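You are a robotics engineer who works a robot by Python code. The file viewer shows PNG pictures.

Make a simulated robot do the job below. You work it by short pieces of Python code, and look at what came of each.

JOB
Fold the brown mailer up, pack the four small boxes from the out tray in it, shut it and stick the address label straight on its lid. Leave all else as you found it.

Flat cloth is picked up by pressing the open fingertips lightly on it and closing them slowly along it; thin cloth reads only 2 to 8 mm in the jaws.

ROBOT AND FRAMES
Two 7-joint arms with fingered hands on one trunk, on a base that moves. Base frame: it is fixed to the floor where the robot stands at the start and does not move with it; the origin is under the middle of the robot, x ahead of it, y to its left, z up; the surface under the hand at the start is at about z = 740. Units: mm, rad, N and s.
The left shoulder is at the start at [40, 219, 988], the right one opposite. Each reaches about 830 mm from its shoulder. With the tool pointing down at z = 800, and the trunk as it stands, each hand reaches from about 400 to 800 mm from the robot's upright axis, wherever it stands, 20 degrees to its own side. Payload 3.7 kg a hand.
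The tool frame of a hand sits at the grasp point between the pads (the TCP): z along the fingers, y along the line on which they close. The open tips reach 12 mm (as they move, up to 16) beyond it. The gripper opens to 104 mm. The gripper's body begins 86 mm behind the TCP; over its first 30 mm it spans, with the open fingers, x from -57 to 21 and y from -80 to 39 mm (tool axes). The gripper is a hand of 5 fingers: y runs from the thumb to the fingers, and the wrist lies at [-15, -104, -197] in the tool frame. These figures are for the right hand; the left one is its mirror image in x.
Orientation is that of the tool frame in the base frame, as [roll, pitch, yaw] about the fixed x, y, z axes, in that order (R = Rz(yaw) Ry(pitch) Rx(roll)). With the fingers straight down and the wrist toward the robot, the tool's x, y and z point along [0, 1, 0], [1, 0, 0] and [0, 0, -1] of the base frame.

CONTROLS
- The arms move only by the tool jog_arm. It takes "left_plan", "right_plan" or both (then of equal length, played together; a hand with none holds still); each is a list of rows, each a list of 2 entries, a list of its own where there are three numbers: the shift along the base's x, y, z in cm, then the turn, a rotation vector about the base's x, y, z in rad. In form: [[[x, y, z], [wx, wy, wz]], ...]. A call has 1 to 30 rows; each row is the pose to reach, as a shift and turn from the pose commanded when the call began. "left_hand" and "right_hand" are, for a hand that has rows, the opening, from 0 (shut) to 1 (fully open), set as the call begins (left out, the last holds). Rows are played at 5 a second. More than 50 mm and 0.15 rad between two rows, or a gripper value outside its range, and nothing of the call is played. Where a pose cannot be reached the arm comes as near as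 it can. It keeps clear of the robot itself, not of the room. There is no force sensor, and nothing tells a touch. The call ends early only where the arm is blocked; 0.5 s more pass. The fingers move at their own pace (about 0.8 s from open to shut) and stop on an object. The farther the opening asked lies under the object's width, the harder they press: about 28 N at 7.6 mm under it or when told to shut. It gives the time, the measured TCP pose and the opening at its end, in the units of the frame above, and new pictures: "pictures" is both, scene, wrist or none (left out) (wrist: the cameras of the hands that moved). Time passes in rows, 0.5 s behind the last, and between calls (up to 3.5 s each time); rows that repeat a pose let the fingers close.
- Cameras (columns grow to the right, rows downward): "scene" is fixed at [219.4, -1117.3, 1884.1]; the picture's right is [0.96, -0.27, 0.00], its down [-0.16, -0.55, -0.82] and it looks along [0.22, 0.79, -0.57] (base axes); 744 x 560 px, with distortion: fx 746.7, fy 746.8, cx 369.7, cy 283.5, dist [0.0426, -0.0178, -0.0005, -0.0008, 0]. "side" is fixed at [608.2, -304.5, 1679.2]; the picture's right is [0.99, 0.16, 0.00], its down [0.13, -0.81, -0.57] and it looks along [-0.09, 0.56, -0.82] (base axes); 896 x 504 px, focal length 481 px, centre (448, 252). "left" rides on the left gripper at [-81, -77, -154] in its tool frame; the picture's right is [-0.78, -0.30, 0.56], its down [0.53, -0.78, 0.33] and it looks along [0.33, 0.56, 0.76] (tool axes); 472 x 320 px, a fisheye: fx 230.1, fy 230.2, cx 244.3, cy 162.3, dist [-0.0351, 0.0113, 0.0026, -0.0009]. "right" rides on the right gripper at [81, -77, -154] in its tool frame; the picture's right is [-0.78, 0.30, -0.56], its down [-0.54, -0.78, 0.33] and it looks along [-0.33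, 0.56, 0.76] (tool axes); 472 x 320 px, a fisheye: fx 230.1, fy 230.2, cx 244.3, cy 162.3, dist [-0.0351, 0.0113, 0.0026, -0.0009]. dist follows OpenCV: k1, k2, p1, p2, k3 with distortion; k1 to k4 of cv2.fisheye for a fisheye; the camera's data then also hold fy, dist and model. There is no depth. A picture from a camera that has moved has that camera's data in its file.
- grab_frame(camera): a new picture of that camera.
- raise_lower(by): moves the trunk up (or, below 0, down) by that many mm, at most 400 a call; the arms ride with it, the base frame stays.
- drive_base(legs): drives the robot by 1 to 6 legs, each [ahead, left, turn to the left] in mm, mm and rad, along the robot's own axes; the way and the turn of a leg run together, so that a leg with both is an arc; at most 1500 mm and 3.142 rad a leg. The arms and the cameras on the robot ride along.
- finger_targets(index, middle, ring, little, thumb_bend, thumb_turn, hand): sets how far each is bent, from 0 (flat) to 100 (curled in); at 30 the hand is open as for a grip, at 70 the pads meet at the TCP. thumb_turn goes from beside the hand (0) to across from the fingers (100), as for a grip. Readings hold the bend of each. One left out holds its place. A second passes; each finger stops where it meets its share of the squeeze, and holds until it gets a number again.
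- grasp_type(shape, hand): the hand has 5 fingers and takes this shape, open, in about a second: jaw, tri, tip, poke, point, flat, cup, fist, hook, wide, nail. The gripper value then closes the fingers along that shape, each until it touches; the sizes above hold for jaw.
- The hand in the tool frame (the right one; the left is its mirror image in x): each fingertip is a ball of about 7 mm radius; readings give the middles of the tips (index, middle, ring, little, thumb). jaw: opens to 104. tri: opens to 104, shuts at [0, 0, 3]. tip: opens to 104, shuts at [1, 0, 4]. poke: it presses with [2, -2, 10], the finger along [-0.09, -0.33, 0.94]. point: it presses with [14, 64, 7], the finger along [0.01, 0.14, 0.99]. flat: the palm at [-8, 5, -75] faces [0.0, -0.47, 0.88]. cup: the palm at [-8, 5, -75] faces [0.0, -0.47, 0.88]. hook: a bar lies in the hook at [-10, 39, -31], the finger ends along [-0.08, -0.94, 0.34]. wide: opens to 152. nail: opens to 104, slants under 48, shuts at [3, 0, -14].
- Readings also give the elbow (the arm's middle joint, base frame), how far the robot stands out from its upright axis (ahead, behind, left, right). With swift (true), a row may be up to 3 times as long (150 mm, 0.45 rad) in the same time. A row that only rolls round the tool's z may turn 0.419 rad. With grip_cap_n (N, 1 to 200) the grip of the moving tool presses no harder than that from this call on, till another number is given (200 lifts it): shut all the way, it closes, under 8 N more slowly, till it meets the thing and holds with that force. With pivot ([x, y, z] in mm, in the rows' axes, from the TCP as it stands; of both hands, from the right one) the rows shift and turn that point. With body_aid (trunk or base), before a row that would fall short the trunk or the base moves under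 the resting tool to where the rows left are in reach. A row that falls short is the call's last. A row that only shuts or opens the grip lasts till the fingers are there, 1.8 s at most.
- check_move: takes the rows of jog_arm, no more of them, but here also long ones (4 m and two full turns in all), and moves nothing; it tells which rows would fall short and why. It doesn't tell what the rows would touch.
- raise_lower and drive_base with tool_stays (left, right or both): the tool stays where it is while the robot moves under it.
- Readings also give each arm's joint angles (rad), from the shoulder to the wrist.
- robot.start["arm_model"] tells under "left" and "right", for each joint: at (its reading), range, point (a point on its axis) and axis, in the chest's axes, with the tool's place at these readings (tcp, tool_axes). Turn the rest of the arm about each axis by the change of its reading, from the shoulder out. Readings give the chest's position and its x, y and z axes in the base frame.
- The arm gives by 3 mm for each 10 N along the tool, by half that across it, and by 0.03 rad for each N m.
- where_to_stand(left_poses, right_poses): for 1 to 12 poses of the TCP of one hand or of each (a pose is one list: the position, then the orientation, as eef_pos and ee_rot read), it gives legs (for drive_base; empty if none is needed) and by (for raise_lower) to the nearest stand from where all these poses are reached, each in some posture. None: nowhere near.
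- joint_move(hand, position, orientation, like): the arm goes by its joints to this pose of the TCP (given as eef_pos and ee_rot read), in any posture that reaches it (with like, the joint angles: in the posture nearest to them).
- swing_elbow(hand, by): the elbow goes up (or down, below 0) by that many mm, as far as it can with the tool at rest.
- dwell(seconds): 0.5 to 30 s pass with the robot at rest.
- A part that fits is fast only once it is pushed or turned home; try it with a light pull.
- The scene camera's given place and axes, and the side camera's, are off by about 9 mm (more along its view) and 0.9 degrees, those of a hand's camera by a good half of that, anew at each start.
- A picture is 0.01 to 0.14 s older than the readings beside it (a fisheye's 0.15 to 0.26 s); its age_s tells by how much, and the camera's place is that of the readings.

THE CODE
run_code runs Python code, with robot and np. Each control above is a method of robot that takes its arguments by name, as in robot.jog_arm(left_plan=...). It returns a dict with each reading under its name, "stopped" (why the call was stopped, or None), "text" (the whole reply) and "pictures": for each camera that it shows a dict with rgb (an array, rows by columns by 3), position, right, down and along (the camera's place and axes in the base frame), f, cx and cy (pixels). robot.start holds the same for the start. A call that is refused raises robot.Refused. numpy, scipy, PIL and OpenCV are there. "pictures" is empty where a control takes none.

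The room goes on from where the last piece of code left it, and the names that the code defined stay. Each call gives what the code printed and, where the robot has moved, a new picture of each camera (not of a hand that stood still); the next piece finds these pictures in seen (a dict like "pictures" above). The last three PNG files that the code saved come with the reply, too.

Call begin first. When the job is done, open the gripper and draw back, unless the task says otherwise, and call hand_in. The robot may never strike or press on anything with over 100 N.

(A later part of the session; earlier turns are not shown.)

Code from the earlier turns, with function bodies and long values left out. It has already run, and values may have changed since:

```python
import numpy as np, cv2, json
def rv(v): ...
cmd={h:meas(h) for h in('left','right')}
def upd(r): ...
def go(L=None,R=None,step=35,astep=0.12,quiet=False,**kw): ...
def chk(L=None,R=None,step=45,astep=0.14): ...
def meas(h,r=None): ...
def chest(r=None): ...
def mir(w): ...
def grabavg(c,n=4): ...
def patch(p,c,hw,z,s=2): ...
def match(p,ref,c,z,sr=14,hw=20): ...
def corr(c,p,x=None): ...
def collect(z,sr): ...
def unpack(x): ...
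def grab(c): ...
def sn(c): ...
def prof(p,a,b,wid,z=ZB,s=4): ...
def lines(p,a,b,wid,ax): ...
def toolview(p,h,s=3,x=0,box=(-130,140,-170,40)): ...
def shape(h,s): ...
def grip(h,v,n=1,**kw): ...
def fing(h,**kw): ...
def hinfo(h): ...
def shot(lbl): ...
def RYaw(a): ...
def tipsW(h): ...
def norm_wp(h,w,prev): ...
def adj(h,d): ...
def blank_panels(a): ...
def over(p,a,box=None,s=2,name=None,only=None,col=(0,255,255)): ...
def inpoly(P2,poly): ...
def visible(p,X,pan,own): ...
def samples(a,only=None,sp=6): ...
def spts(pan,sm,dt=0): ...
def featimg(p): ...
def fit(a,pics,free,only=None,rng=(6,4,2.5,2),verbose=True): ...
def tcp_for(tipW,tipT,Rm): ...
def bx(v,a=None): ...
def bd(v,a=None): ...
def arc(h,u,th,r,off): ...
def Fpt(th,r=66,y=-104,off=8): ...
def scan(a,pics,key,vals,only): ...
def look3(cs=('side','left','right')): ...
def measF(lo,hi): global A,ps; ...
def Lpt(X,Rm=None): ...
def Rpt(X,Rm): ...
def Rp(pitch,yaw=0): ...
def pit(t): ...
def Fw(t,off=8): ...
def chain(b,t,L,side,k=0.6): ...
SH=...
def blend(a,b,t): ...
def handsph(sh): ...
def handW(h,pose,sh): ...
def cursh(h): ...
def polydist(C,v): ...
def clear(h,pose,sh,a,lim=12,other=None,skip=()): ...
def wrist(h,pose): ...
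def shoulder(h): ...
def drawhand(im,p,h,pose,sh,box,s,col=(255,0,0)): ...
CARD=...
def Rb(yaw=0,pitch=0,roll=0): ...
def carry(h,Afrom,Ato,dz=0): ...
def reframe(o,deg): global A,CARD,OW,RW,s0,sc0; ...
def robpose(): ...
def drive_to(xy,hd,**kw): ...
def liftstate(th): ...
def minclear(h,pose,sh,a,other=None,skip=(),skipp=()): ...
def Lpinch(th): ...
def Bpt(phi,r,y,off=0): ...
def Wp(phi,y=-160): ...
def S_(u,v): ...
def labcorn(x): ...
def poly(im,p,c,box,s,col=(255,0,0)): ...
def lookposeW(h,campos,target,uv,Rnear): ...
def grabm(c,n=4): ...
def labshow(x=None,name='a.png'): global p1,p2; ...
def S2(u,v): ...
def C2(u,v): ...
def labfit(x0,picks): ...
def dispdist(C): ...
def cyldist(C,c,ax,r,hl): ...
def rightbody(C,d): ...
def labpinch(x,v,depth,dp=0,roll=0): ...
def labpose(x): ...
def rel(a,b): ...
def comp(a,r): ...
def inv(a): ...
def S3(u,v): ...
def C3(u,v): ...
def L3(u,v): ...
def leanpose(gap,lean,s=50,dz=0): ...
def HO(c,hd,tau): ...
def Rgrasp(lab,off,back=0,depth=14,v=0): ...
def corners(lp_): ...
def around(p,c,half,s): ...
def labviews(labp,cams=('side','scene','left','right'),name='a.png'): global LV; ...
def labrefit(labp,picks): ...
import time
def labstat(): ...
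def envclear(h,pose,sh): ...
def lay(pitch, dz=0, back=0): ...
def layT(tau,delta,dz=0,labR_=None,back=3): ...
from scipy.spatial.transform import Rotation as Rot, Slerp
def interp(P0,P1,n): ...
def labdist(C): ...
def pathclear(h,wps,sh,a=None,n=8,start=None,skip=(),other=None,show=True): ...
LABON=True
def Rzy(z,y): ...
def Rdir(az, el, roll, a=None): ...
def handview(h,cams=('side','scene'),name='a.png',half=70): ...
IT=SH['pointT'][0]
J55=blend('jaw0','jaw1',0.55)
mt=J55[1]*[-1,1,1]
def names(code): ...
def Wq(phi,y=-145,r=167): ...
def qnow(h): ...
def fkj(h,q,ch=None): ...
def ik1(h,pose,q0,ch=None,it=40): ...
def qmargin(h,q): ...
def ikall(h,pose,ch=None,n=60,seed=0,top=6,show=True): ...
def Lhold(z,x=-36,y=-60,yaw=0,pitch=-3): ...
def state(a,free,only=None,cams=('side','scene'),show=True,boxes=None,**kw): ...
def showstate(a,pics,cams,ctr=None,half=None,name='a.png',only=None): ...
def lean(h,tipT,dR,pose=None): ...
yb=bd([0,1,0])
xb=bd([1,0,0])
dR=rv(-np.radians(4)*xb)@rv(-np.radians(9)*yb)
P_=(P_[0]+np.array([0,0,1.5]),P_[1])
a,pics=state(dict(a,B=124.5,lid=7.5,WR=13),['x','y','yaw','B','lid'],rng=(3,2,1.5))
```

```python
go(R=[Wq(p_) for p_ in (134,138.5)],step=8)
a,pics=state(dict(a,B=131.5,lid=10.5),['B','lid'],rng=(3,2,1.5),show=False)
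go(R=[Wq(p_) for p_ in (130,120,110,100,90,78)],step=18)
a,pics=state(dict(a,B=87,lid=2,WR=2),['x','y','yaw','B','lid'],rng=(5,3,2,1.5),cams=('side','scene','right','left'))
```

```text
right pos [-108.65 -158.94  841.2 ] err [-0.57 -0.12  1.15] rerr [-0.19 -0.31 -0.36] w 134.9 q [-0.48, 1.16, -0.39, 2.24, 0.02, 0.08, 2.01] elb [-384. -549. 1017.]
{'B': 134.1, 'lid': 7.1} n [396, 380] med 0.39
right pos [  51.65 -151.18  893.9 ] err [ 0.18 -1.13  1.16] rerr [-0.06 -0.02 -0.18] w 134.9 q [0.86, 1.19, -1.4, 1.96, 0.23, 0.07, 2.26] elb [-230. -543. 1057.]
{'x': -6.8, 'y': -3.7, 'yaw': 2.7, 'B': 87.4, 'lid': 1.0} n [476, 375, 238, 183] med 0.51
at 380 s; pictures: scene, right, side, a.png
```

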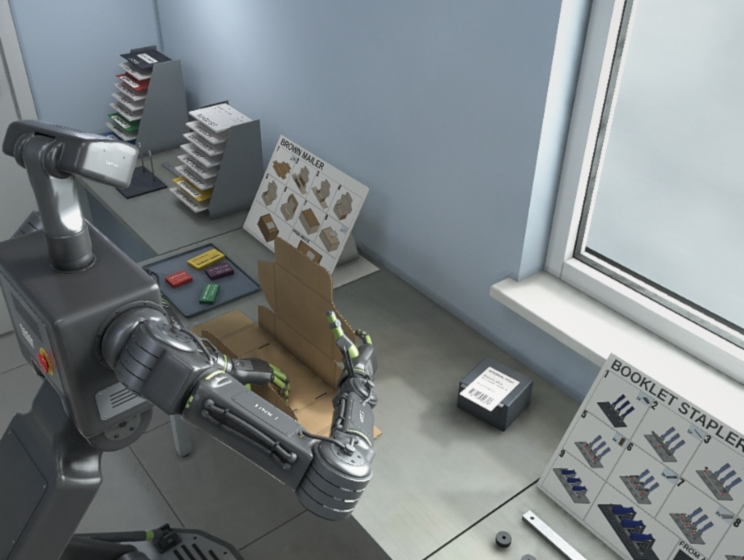

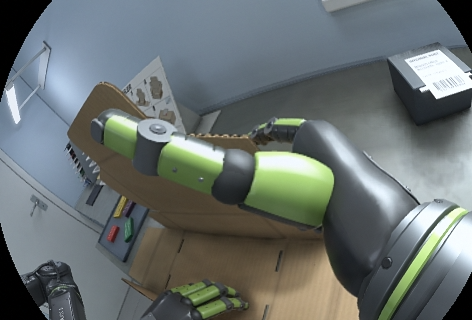

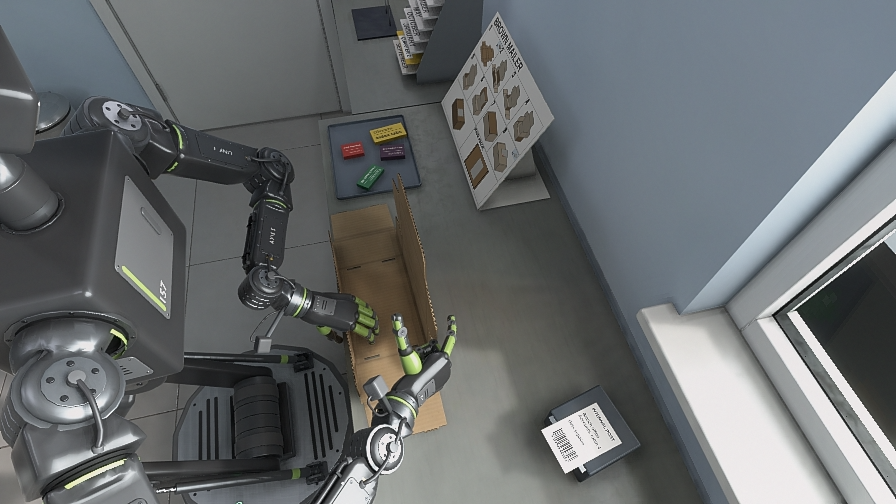

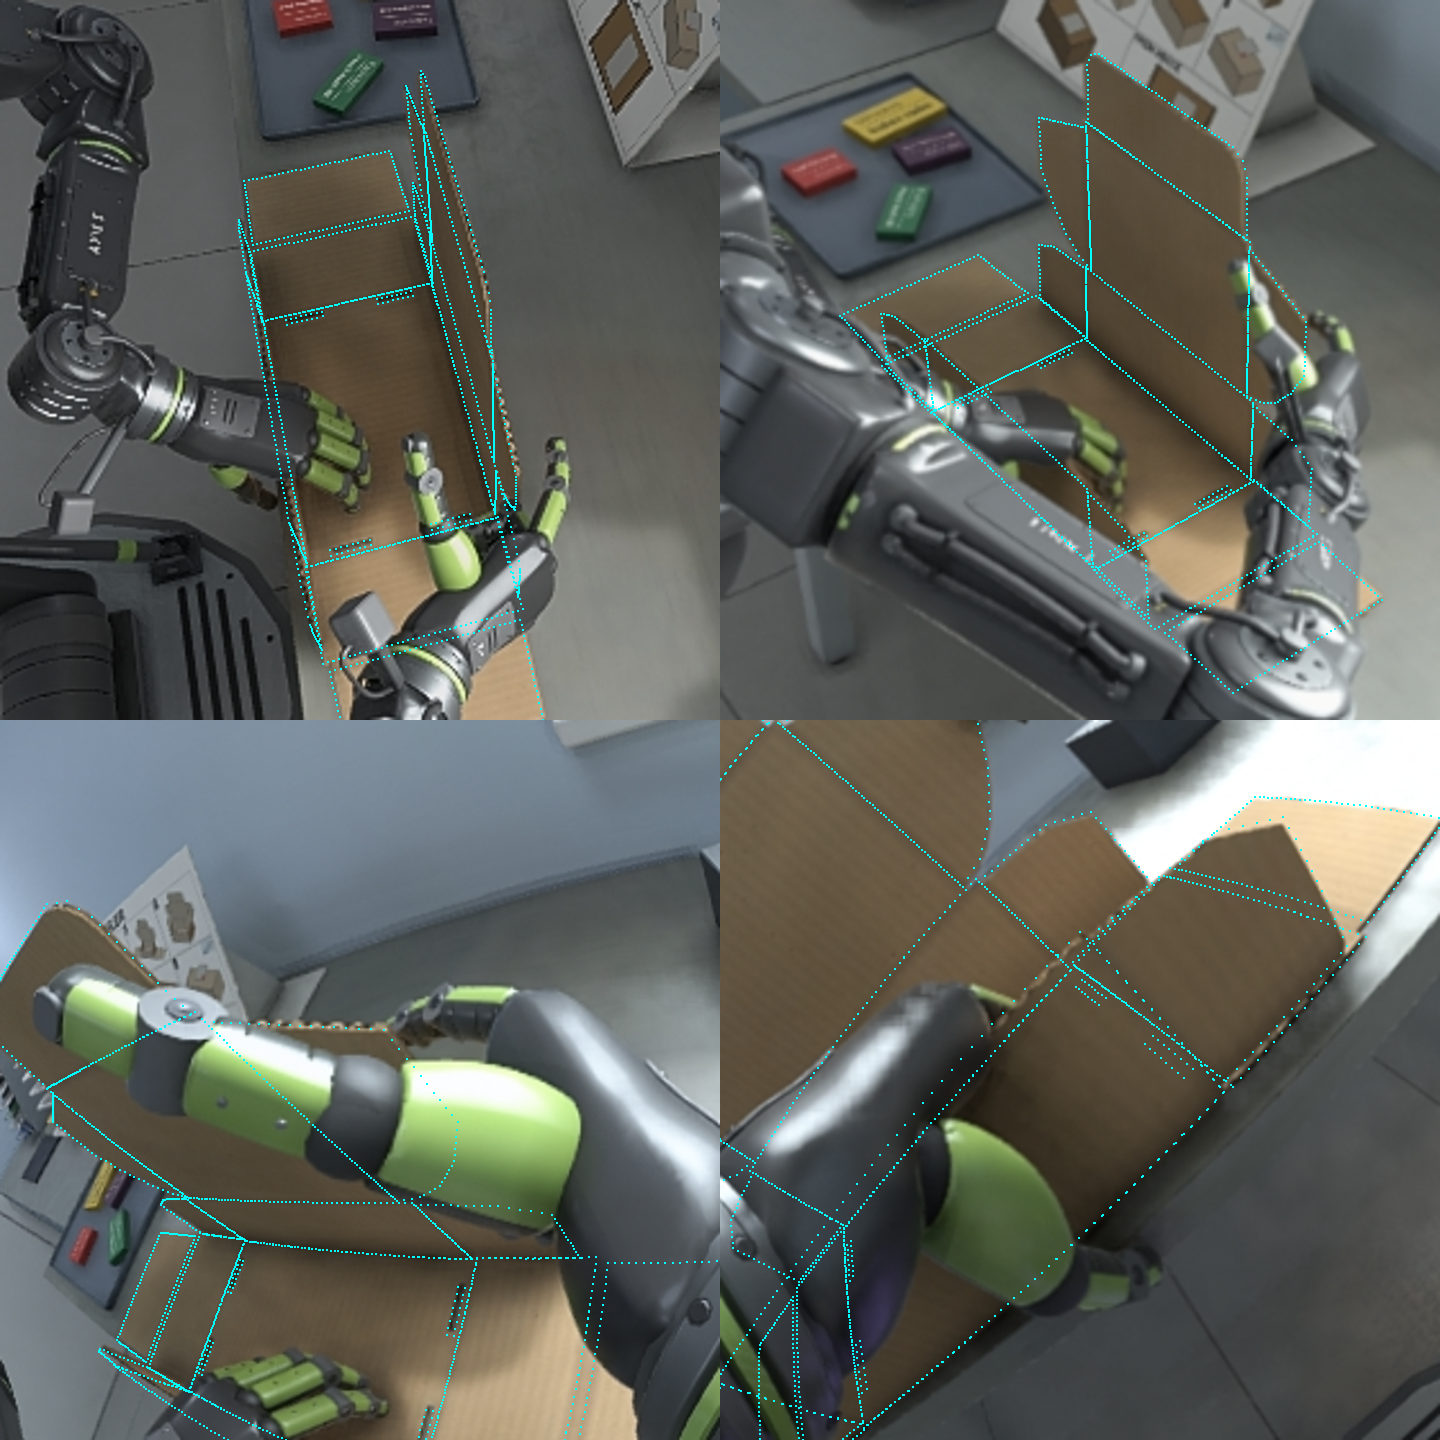

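```python
A=dict(a,WR=0)
go(R=[Wq(76,y=-215)],step=25,quiet=True)
go(R=[(cmd['right'][0]+np.array([-60,-50,50.]),cmd['right'][1])],quiet=True)
a0=dict(x=0,y=0,yaw=0,F=90,B=90)
bp=blank_panels(a0)
np.set_printoptions(linewidth=200)
for k in ('base','F','B','FER','BER','SR','PR','IR','WR','T','slot0'): print(k,(np.array(bp[k])-[0,0,740]).round(1).tolist())
print(SH['poke'])
for kw in (dict(thumb_turn=10,thumb_bend=100),dict(thumb_turn=50,thumb_bend=100),dict(thumb_turn=0,thumb_bend=60)):
    fing('right',**kw); upd(robot.dwell(seconds=0.5)); print(kw,cursh('right')[4])
```

```text
base [[-76.7, -118.3, 2.0], [76.7, -118.3, 2.0], [76.7, 118.3, 2.0], [-76.7, 118.3, 2.0]]
F [[-76.7, -115.0, 2.0], [-76.7, 115.0, 2.0], [-76.7, 115.0, 82.3], [-76.7, -115.0, 82.3]]
B [[76.7, -115.0, 2.0], [76.7, 115.0, 2.0], [76.7, 115.0, 80.7], [76.7, -115.0, 80.7]]
FER [[-76.7, -115.0, 5.3], [-76.7, -187.5, 5.3], [-76.7, -187.5, 63.8], [-76.7, -163.0, 75.8], [-76.7, -115.0, 79.3]]
BER [[76.7, -115.0, 4.8], [76.7, -187.5, 4.8], [76.7, -187.5, 62.8], [76.7, -163.0, 74.8], [76.7, -115.0, 78.3]]
SR [[-78.0, -118.3, 2.0], [78.0, -118.3, 2.0], [78.0, -196.8, 2.0], [-78.0, -196.8, 2.0]]
PR [[-74.0, -196.8, 2.0], [74.0, -196.8, 2.0], [74.0, -204.3, 2.0], [-74.0, -204.3, 2.0]]
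IR [[-74.0, -204.3, 2.0], [74.0, -204.3, 2.0], [71.0, -281.5, 2.0], [-71.0, -281.5, 2.0]]
WR [[76.7, -106.7, 82.8], [76.7, -124.0, 87.3], [76.7, -143.0, 99.3], [76.7, -162.0, 121.3], [76.7, -177.5, 148.3], [76.7, -177.5, 199.3], [76.7, -106.7, 224.3]]
T [[76.7, -103.5, 230.2], [76.7, 103.5, 230.2], [76.7, 102.0, 285.3], [76.7, 97.0, 297.3], [76.7, 85.0, 303.3], [76.7, -85.0, 303.3], [76.7, -97.0, 297.3], [76.7, -102.0, 285.3]]
slot0 [[25.0, 109.3, 2.0], [57.0, 109.3, 2.0], [57.0, 114.3, 2.0], [25.0, 114.3, 2.0]]
[[2, 5, 3], [-8.5, -5, -45], [-24.5, -7, -52], [-39, -9, -57], [10, -1, -39]]
{'thumb_turn': 10, 'thumb_bend': 100} [ 37.2  39.6 -45.1]
{'thumb_turn': 50, 'thumb_bend': 100} [ 24.   36.6 -35. ]
{'thumb_turn': 0, 'thumb_bend': 60} [ 69.7 -12.1 -22.1]
at 388 s; pictures: scene, right, side
```

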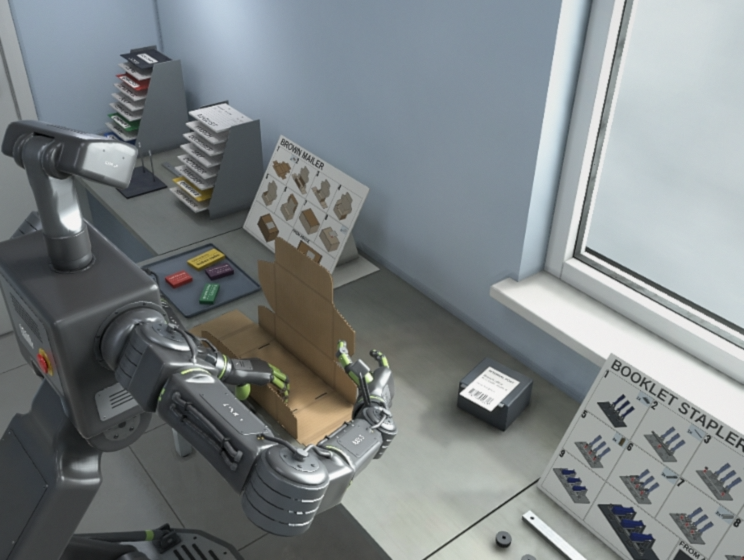

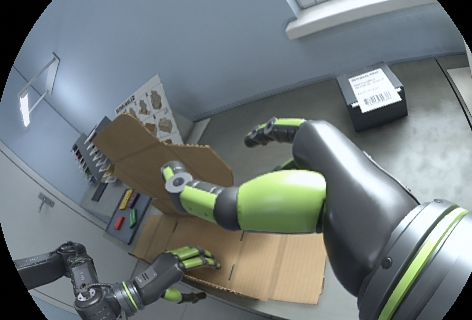

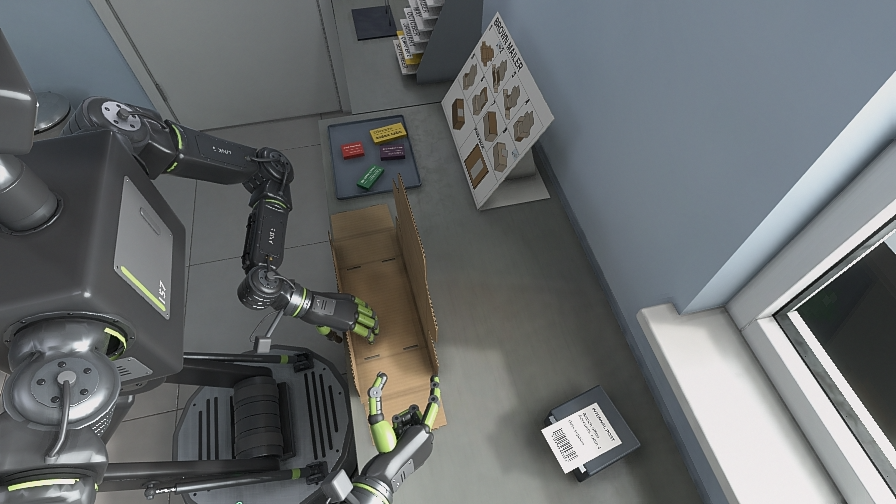

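```python
fing('right',thumb_turn=10,thumb_bend=100)
SH['pointS']=np.array([[14.4,62.6,-0.4],[-9.8,-7,-56.6],[-25.1,-9.8,-62.3],[-37.2,-10.5,-66.9],[37.2,39.6,-45.1]])
def boxdist(C,lo,hi): return np.linalg.norm(np.maximum(0,np.maximum(np.array(lo)-C,C-np.array(hi))),axis=-1)
def toolsph(h,sh):
    C,r,nm=handW(h,(np.zeros(3),np.eye(3)),sh)
    keep=np.ones(len(r),bool); fi=np.where(nm=='flange')[0]; keep[fi[1::2]]=False
    return C[keep],r[keep],nm[keep]
def batchclear(h,poses,sh,a,exempt=(),other=None,detail=False,envm=(12,20)):
    Ct,r,nm=toolsph(h,sh); n=len(poses); m=len(r)
    Ps=np.array([p_[0] for p_ in poses]); Rs=np.array([p_[1] for p_ in poses])
    C=(np.einsum('nij,mj->nmi',Rs,Ct)+Ps[:,None]).reshape(-1,3); rr=np.tile(r,n)
    best=np.full(n,999.); who=np.full(n,'',object)
    def take(key,d,margin=0):
        d=(d-rr).reshape(n,m)-margin
        ex=[i for i in range(m) if (key,nm[i]) in exempt or (key,'*') in exempt or (key,nm[i][:-1]) in exempt]
        if ex: d[:,ex]=999
        j=d.argmin(1); v=d[np.arange(n),j]; u=v<best
        best[u]=v[u]
        for i in np.where(u)[0]: who[i]=key+'-'+nm[j[i]]
    if a is not None:
        for k,v in blank_panels(a).items():
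            if k.startswith('slot'): continue
            v=np.array(v); near=boxdist(C,v.min(0),v.max(0))-rr<45
            d=np.full(len(C),999.)
            if near.any(): d[near]=polydist(C[near],v)-1.2
            take(k,d)
    dt=boxdist(C,(-94,-2000,700),(480,2000,740))
    big=np.tile(np.isin(nm,['wrist','flange','palm','cam','stalk']),n)
    take('table',dt-big*envm[0])
    take('disp',np.asarray(dispdist(C)),envm[1])
    if LABON: take('label',labdist(C),envm[1])
    take('tray',boxdist(C,(-68,320,700),(148,605,TRAYTOP)),8)
    take('card',polydist(C,np.array(CARD)),envm[1])
    take('wall',480-C[:,0],20)
    c_,Rc_=chest(); take('torso',boxdist((C-c_)@Rc_,(-130,-150,-260),(125,150,90)),10)
    if other is not None:
        C2,r2,n2=toolsph('left' if h=='right' else 'right',other[1]); C2=C2@other[0][1].T+other[0][0]
        from scipy.spatial.distance import cdist
        near=boxdist(C,C2.min(0),C2.max(0))<140; d=np.full(len(C),999.)
        if near.any(): d[near]=(cdist(C[near],C2)-r2).min(1)
        take('other',d,8)
    return (best,who) if detail else best
TRAYTOP=775
def earpt(name,e,r,z,off=8,a=None):
    sx=-1 if name[0]=='F' else 1; sy=-1 if name[2]=='R' else 1
    d=np.array([-sx*np.sin(np.radians(e)),sy*np.cos(np.radians(e)),0]); n=np.array([sx*np.cos(np.radians(e)),sy*np.sin(np.radians(e)),0])
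    return bx(np.array([sx*76.7,sy*115,z])+r*d+off*n,a)
def plan(h,steps,sh,tipT,grid,cap=10,turn=0.02,maxturn=35,pref=None,other=None):
    # steps: list of (tip point, mailer state, exempt); picks one orientation from grid for each
    Rs=[Rdir(*g) for g in grid]; Q=Rot.from_matrix(Rs).as_quat(); ang=np.degrees(2*np.arccos(np.clip(abs(Q@Q.T),0,1)))
    cost=[];info=[]; sho=shoulder(h)
    for t,a_,ex in steps:
        ps_=[(t-R_@tipT,R_) for R_ in Rs]
        b,w=batchclear(h,ps_,sh,a_,ex,other,True)
        dw=np.array([np.linalg.norm(wrist(h,p_)-sho) for p_ in ps_])
        c=np.maximum(0,cap-b)**2/cap+np.maximum(0,dw-580)*0.5+np.maximum(0,295-dw)*0.5
        if pref is not None: c=c+np.array([pref(g) for g in grid])
        cost.append(c); info.append((b,w,dw))
    T_=np.where(ang>maxturn,1e3,0)+turn*ang+0.001*ang**2; acc=cost[0]; back=[]
    for c in cost[1:]:
        M=acc[:,None]+T_; back.append(M.argmin(0)); acc=M.min(0)+c
    i=acc.argmin(); seq=[i]
    for b in back[::-1]: i=b[i]; seq.append(i)
    seq=seq[::-1]; out=[]
    for (t,_,_),i,(b,w,dw) in zip(steps,seq,info):
        print(grid[i],'clear %.0f %s'%(b[i],w[i]),'reach %.0f'%dw[i]); out.append((t-Rs[i]@tipT,Rs[i]))
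    return out
LH2=Lhold(749,x=-30,y=25,yaw=-20)
grid=[(az,el,ro) for az in range(10,131,15) for el in (35,45,55,65,75,85) for ro in (-30,0,30,60)]
t0_=time.time()
for nm_ in ('BER','FER'):
    base_=dict(A) if nm_=='BER' else dict(A,BER=100)
    st=[(earpt(nm_,e,57,32),dict(base_,**{nm_:e}),{(nm_,'idx3')}) for e in (0,25,50,75,100,125,145)]
    print(nm_); plan('right',st,SH['pointS'],IT,grid,other=(LH2,J55))
print(time.time()-t0_)
```

```text
BER
(130, 55, 60) clear 3 BER-idx2 reach 572
(130, 45, 60) clear 8 table-lit2 reach 580
(130, 55, 60) clear 8 BER-idx2 reach 530
(100, 55, 30) clear 9 BER-idx2 reach 497
(70, 55, 0) clear 9 BER-idx2 reach 458
(70, 55, 0) clear 10 BER-idx2 reach 457
(70, 55, 0) clear 9 BER-idx2 reach 463
FER
(40, 35, -30) clear 9 FER-idx2 reach 431
(40, 45, -30) clear 10 FER-idx2 reach 408
(40, 45, -30) clear 11 FER-idx2 reach 414
(70, 55, 0) clear 9 FER-idx2 reach 436
(100, 55, 30) clear 9 FER-idx2 reach 459
(130, 55, 60) clear 9 FER-idx2 reach 463
(130, 55, 60) clear 9 FER-idx2 reach 451
2.471331834793091
at 389 s; pictures: scene, right, side
```

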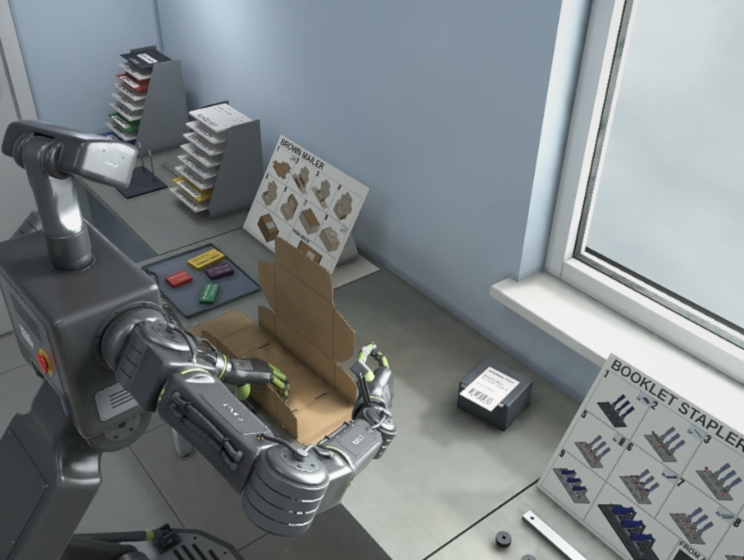

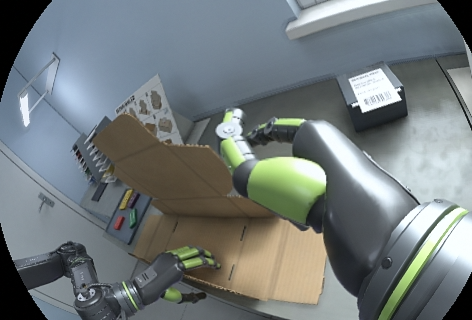

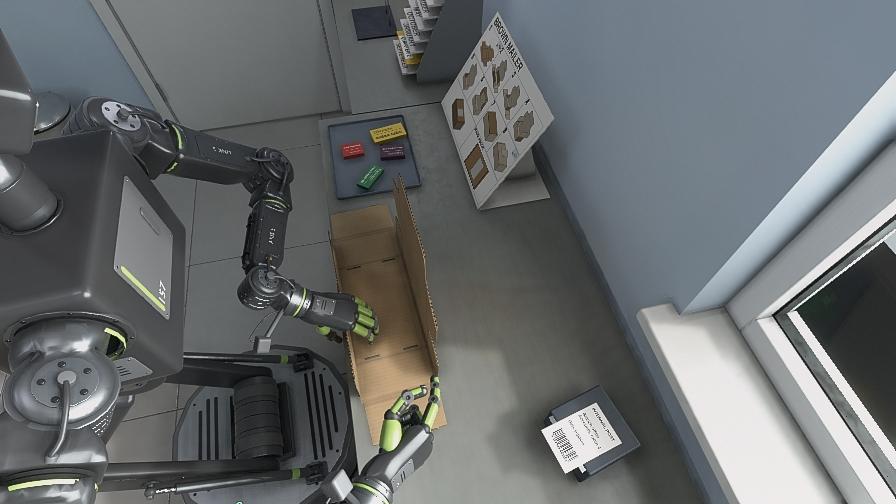

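```python
def pclear(h,wps,sh,a,exempt=(),other=None,n=6,start=None):
    P0_=cmd[h] if start is None else start
    for k,w in enumerate(wps):
        if not isinstance(w,tuple): w=(np.array(w,float),P0_[1])
        b,who=batchclear(h,interp(P0_,w,n),sh,a,exempt,other,True)
        print('  wp',k,'%.0f %s'%(b.min(),who[b.argmin()]),end=';'); P0_=w
    print()
def epose(name,e,g,r=57,z=32,off=8,tip=None): 
    R_=Rdir(*g); return (earpt(name,e,r,z,off)-R_@(IT if tip is None else tip),R_)
Lw=[Lhold(762,yaw=-20),Lhold(762,y=25,yaw=-20),Lhold(744,y=25,yaw=-20)]
pclear('left',Lw[:2],J55,A)
GB={0:(120,50,55),25:(120,50,55),50:(115,52,48),75:(100,55,30),100:(72,55,3),125:(70,55,0),145:(70,55,0)}
def gint(G,e):
    ks=sorted(G); return tuple(np.interp(e,ks,[G[k][i] for k in ks]) for i in range(3))
for e in (0,12,25,50,75,100,125,140):
    print(e,batchclear('right',[epose('BER',e,gint(GB,e))],SH['pointS'],dict(A,BER=e),{('BER','idx3')},(Lw[-1],J55),True))
E0=epose('BER',0,GB[0],off=16); E1=epose('BER',0,GB[0],r=105,off=16,z=40); E2=(E1[0]+np.array([-30,-10,70.]),E1[1])
pclear('right',[E2,E1,E0],SH['pointS'],A)
chk(L=Lw); chk(R=[E2,E1,E0]+[epose('BER',e,gint(GB,e)) for e in (25,50,75,100,135)])
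```

```text
wp 0 -4 F-palm;  wp 1 12 base-mid3;
0 (array([2.46]), array(['BER-idx2'], dtype=object))
12 (array([4.38]), array(['BER-idx2'], dtype=object))
25 (array([6.21]), array(['BER-idx2'], dtype=object))
50 (array([8.07]), array(['BER-idx2'], dtype=object))
75 (array([8.57]), array(['BER-idx2'], dtype=object))
100 (array([9.33]), array(['BER-idx2'], dtype=object))
125 (array([9.7]), array(['BER-idx2'], dtype=object))
140 (array([9.01]), array(['BER-idx2'], dtype=object))
  wp 0 81 label-palm;  wp 1 23 table-lit2;  wp 2 6 BER-idx3;
every row is in reach
left fingertips at the last pose, as now bent (base frame): [[343.0, 153.0, 743.0], [341.0, 170.0, 743.0], [340.0, 186.0, 746.0], [340.0, 201.0, 759.0], [269.0, 153.0, 740.0]]
every row is in reach
right fingertips at the last pose, as now bent (base frame): [[443.0, 103.0, 774.0], [474.0, 15.0, 780.0], [490.0, 10.0, 784.0], [502.0, 9.0, 787.0], [418.0, 57.0, 793.0]]
at 389 s; pictures: scene, side
```

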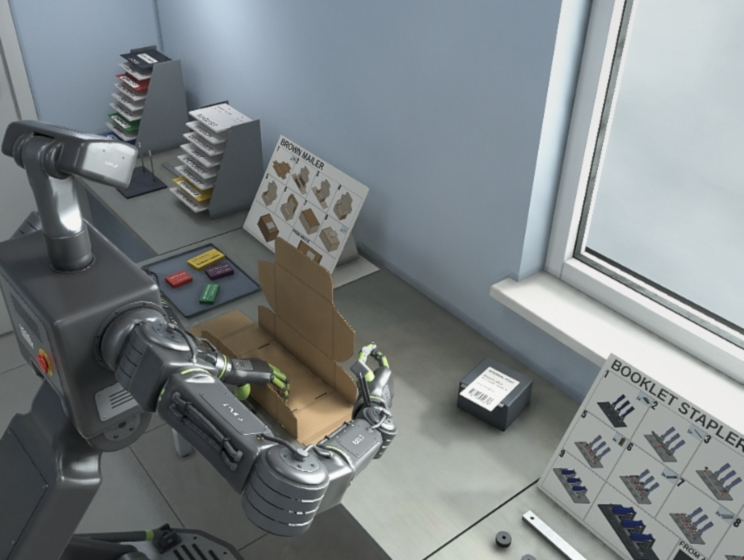

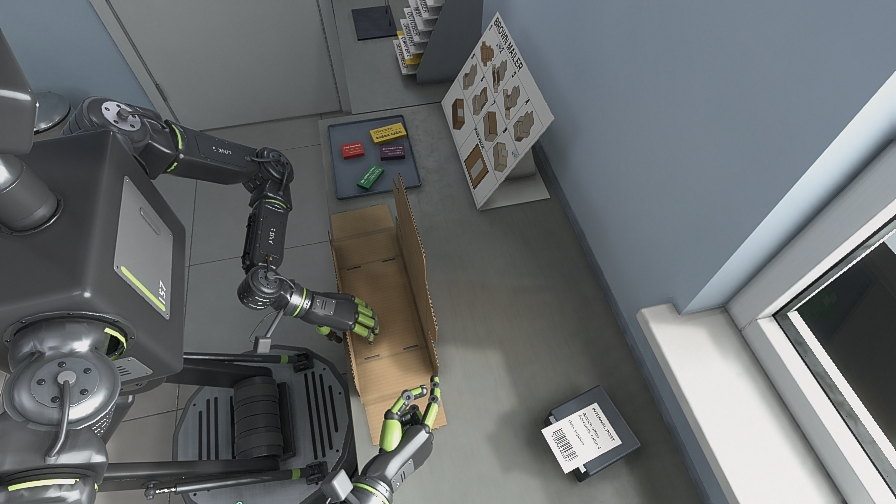

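```python
go(L=[Lhold(744,yaw=-20)],astep=0.05,quiet=True)
go(L=[Lhold(764,yaw=-20),Lhold(764,y=25,yaw=-20)],step=18)
go(L=[Lhold(744,y=25,yaw=-20)],step=6)
go(R=[E2,E1],quiet=True)
go(R=[E0],step=15)
A,pics=state(A,['x','y','yaw','F','B','lid'],show=False)
go(R=[epose('BER',e,gint(GB,e)) for e in (0,12,25,37,50,62,75)],step=10)
a,pics=state(dict(A,BER=75),['B','lid','BER'],cams=('side','scene','right','left'))
```

```text
left pos [-79.62  17.28 766.1 ] err [ 1.74 -2.35 -0.03] rerr [-0.16 -0.32 -0.35] w 57.0 q [0.75, 0.65, -1.54, 2.29, 0.1, -1.41, 1.27] elb [-205.  362.  949.]
left pos [-78.03  18.8  752.2 ] err [ 3.33 -0.83  6.07] rerr [-0.29 -1.3  -0.12] w 56.3 q [0.71, 0.65, -1.55, 2.26, 0.04, -1.37, 1.28] elb [-214.  360.  946.]
right pos [  75.83 -225.32  744.2 ] err [-1.59 -0.41  2.17] rerr [-0.08 -0.13 -0.15] w 30.2 q [0.96, 0.74, -1.49, 0.87, -0.4, 1.21, 1.72] elb [-139. -448. 1002.]
{'x': -6.2, 'y': -3.8, 'yaw': 2.7, 'F': 90.2, 'B': 94.2, 'lid': -8.5} n [669, 312] med 0.49
right pos [  15.52 -192.31  738.7 ] err [-1.16  0.67  1.25] rerr [ 0.03  0.   -0.2 ] w 30.2 q [0.79, 0.96, -1.43, 1.38, -0.36, 0.83, 1.44] elb [-198. -502. 1007.]
{'B': 91.0, 'lid': 2.5, 'BER': 75.3} n [668, 426, 428, 298] med 0.55
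at 402 s; pictures: scene, right, left, side, a.png
```

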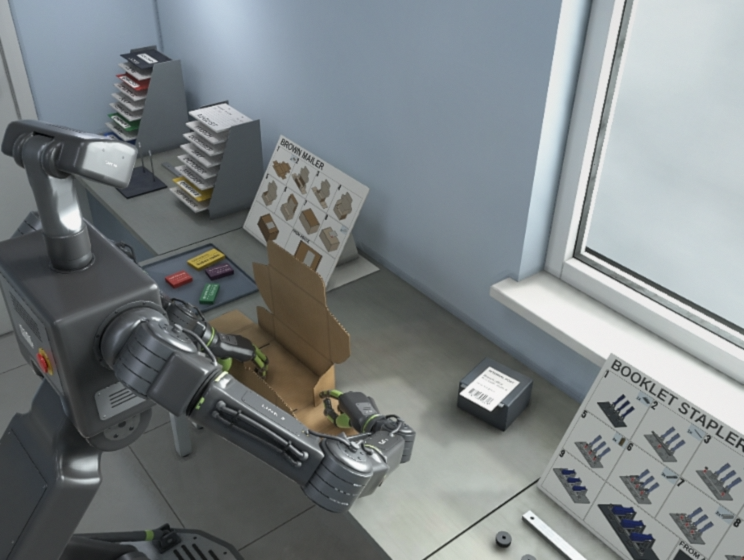

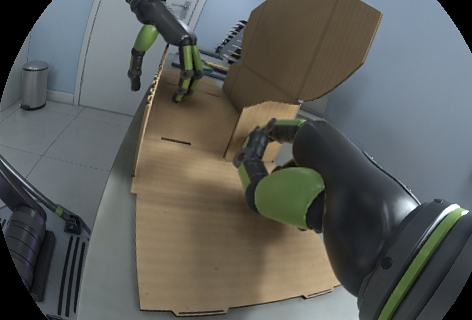

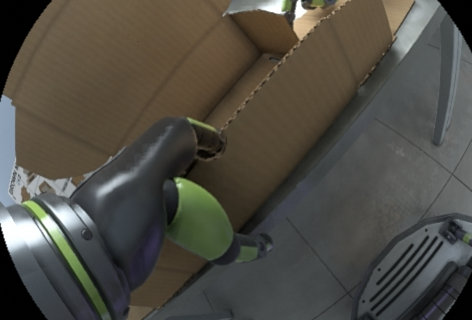

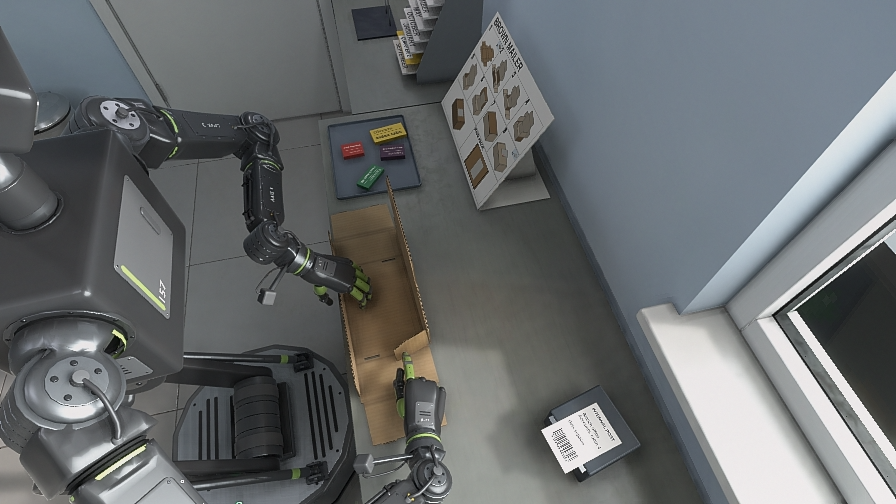

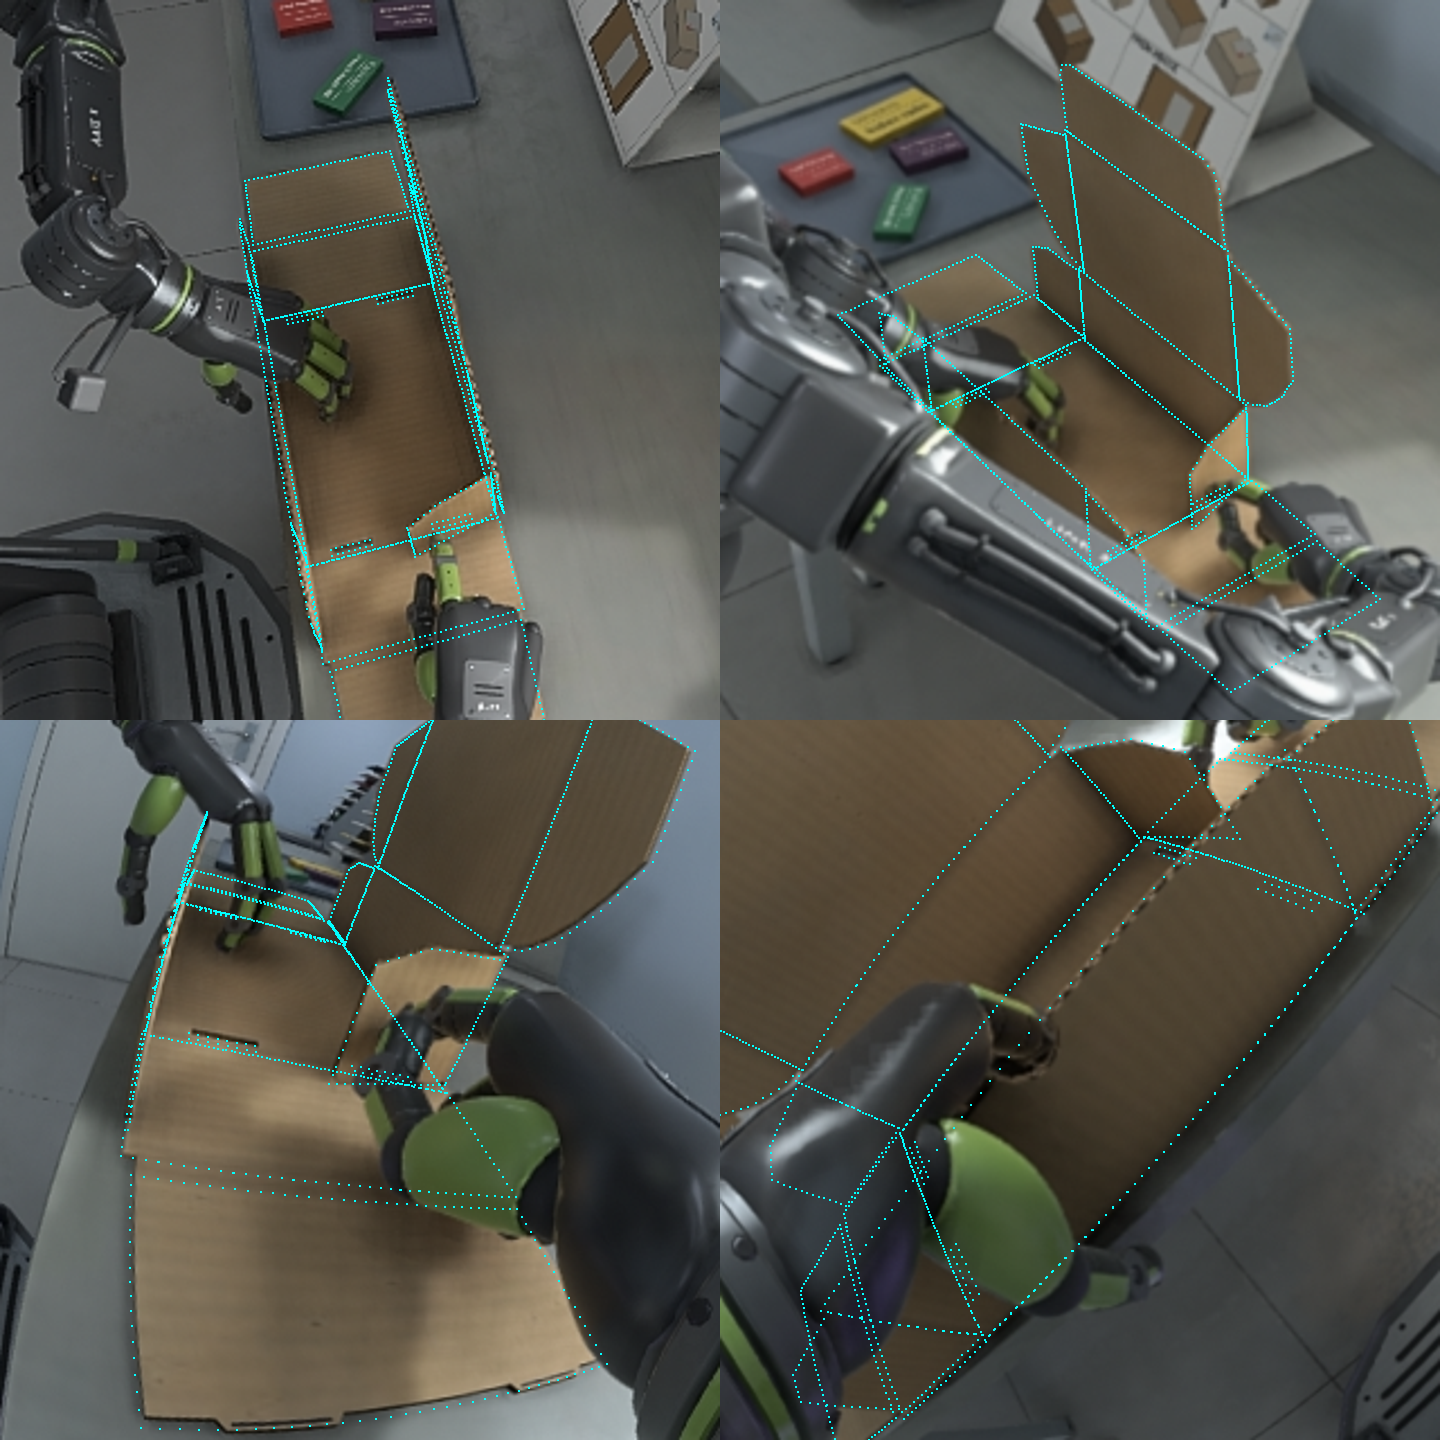

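```python
A=dict(A,B=87.4,lid=1.0)
go(R=[epose('BER',e,gint(GB,e)) for e in (87,100,112,123,133)],step=10)
a,pics=state(dict(A,BER=133),['B','BER'],cams=('side','scene','right','left'),show=False)
go(R=[epose('BER',e,gint(GB,e)) for e in (120,105,90,75,68)],step=14)
a,pics=state(dict(A,BER=90),['B','BER'],cams=('side','scene','right','left'))
```

```text
right pos [  25.19 -136.87  736.2 ] err [-0.62  0.42 -0.57] rerr [ 0.13 -0.1  -0.03] w 30.3 q [0.63, 0.93, -1.3, 1.58, -0.34, 0.48, 1.13] elb [-212. -500.  981.]
{'B': 90.1, 'BER': 132.2} n [622, 466, 343, 292] med 0.5
right pos [  17.66 -198.47  737.5 ] err [-0.66  0.62 -0.32] rerr [-0.02  0.01 -0.19] w 30.2 q [0.82, 0.95, -1.45, 1.34, -0.36, 0.87, 1.49] elb [-192. -499. 1008.]
{'B': 87.8, 'BER': 88.3} n [579, 413, 467, 291] med 0.5
at 407 s; pictures: scene, right, side, a.png
```

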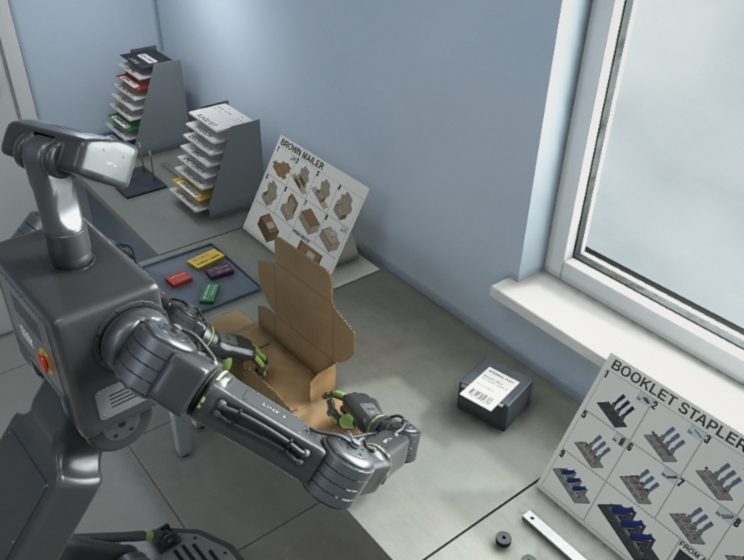

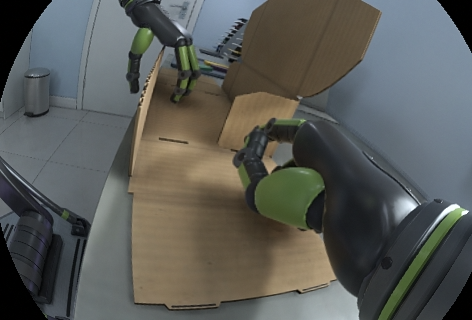

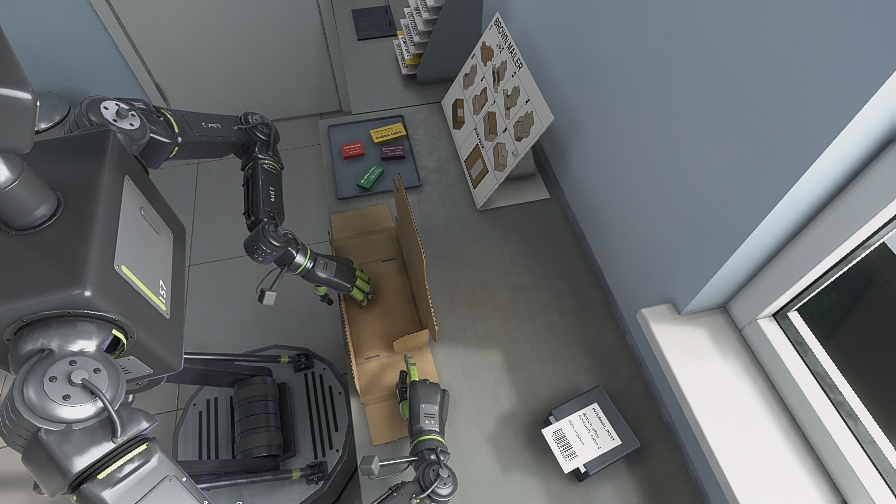

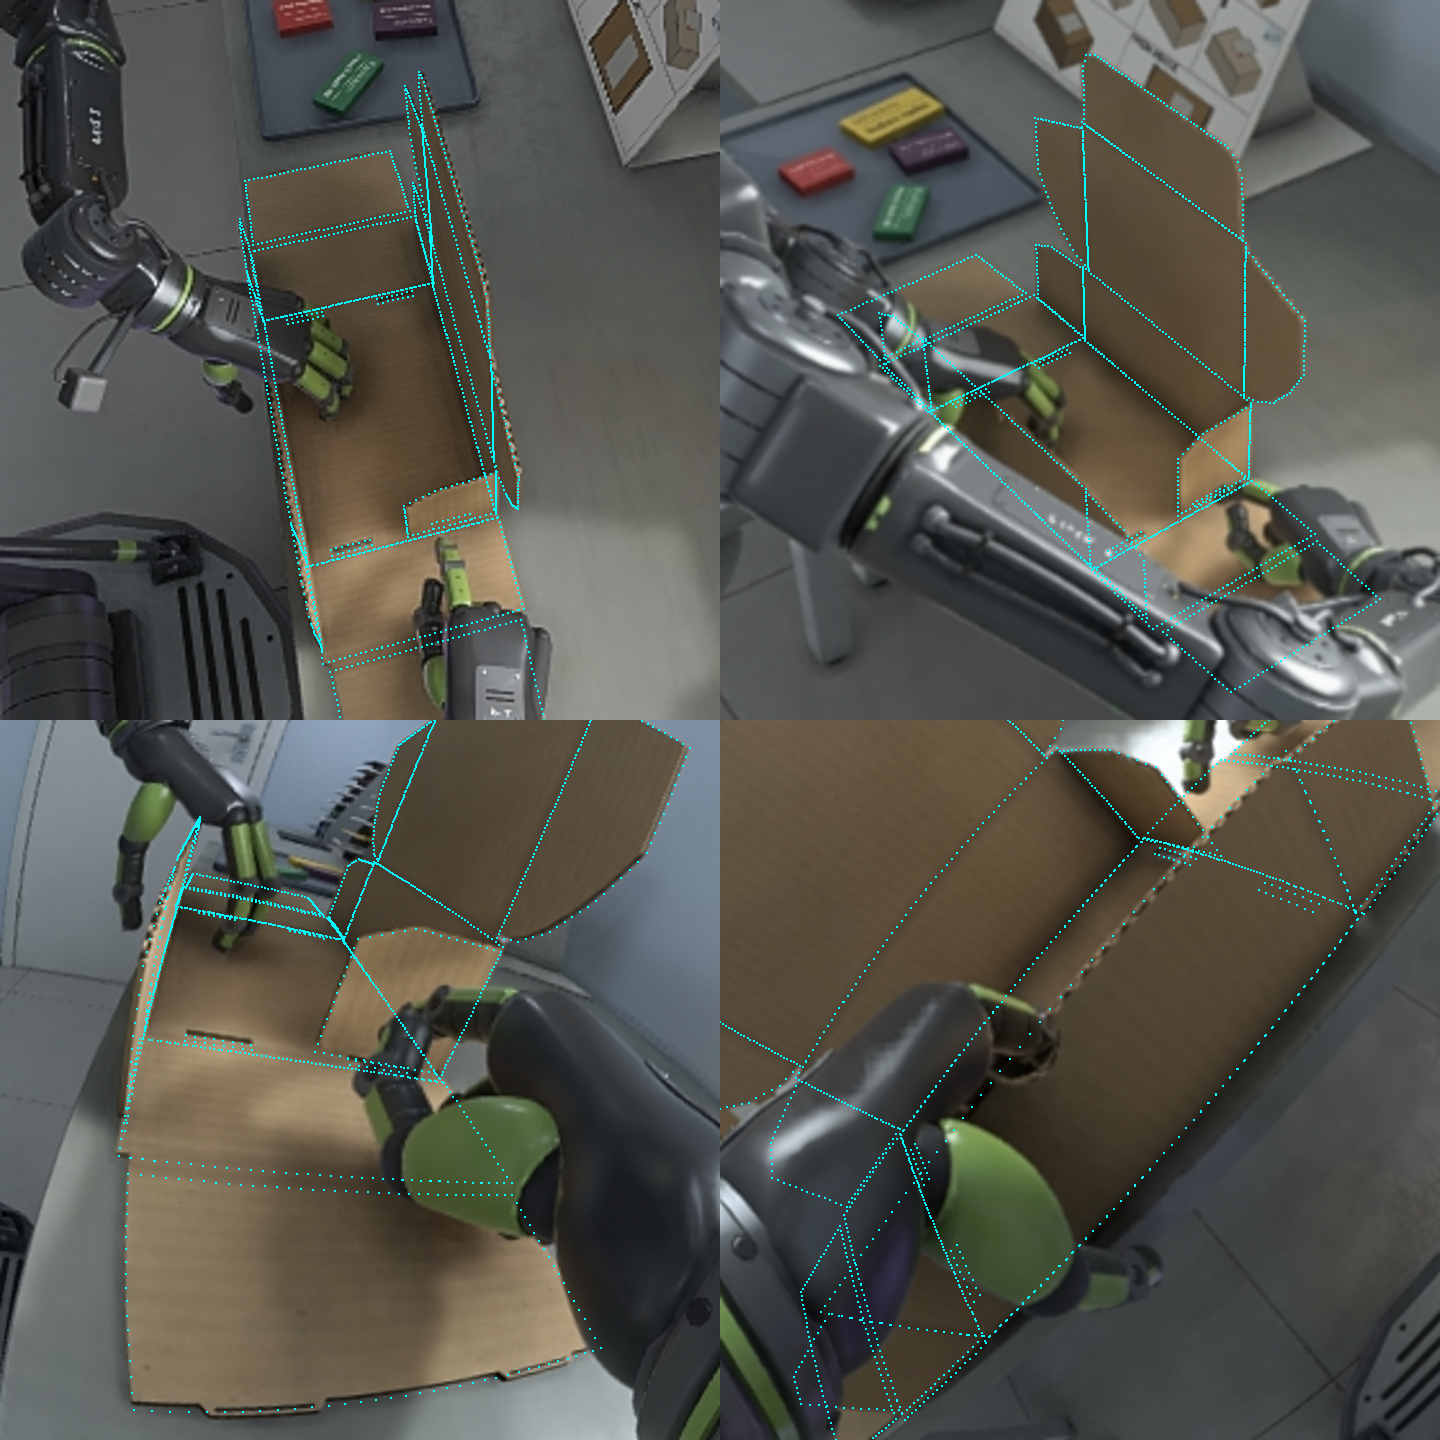

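```python
go(R=[epose('BER',e,gint(GB,e)) for e in (85,100,115,128,137)],step=12,quiet=True)
go(R=[epose('BER',e,gint(GB,e)) for e in (120,105,90,75,68)],step=14,quiet=True)
a,pics=state(dict(A,BER=92),['B','BER'],cams=('side','scene','right','left'),show=False)
A=dict(a)
GF={0:(48,48,-22),50:(55,50,-15),75:(70,55,0),100:(95,55,25),125:(115,55,45),140:(120,55,50)}
oth=(meas('left'),cursh('left'))
for e in (0,25,50,75,100,125,138):
    print(e,batchclear('right',[epose('FER',e,gint(GF,e))],SH['pointS'],dict(A,FER=e),{('FER','idx3')},oth,True))
E0=epose('FER',0,GF[0],off=16); E1=epose('FER',0,GF[0],r=105,off=20,z=45)
Em=(bx([0,-240,75])-Rdir(80,52,10)@IT,Rdir(80,52,10))
pclear('right',[Em,E1,E0],SH['pointS'],A,other=oth)
chk(R=[Em,E1,E0]+[epose('FER',e,gint(GF,e)) for e in (25,50,75,100,135)])
```

```text
{'B': 85.7, 'BER': 92.7} n [602, 410, 428, 293] med 0.54
0 (array([6.34]), array(['FER-idx2'], dtype=object))
25 (array([8.87]), array(['FER-idx2'], dtype=object))
50 (array([9.98]), array(['FER-idx2'], dtype=object))
75 (array([9.05]), array(['FER-idx2'], dtype=object))
100 (array([9.05]), array(['FER-idx2'], dtype=object))
125 (array([8.84]), array(['FER-idx2'], dtype=object))
138 (array([8.39]), array(['FER-idx2'], dtype=object))
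  wp 0 21 IR-ring2;  wp 1 28 FER-idx3;  wp 2 8 FER-idx3;
every row is in reach
right fingertips at the last pose, as now bent (base frame): [[387.0, 76.0, 773.0], [434.0, -3.0, 783.0], [450.0, -6.0, 781.0], [462.0, -5.0, 779.0], [395.0, 38.0, 797.0]]
at 411 s; pictures: scene, side
```

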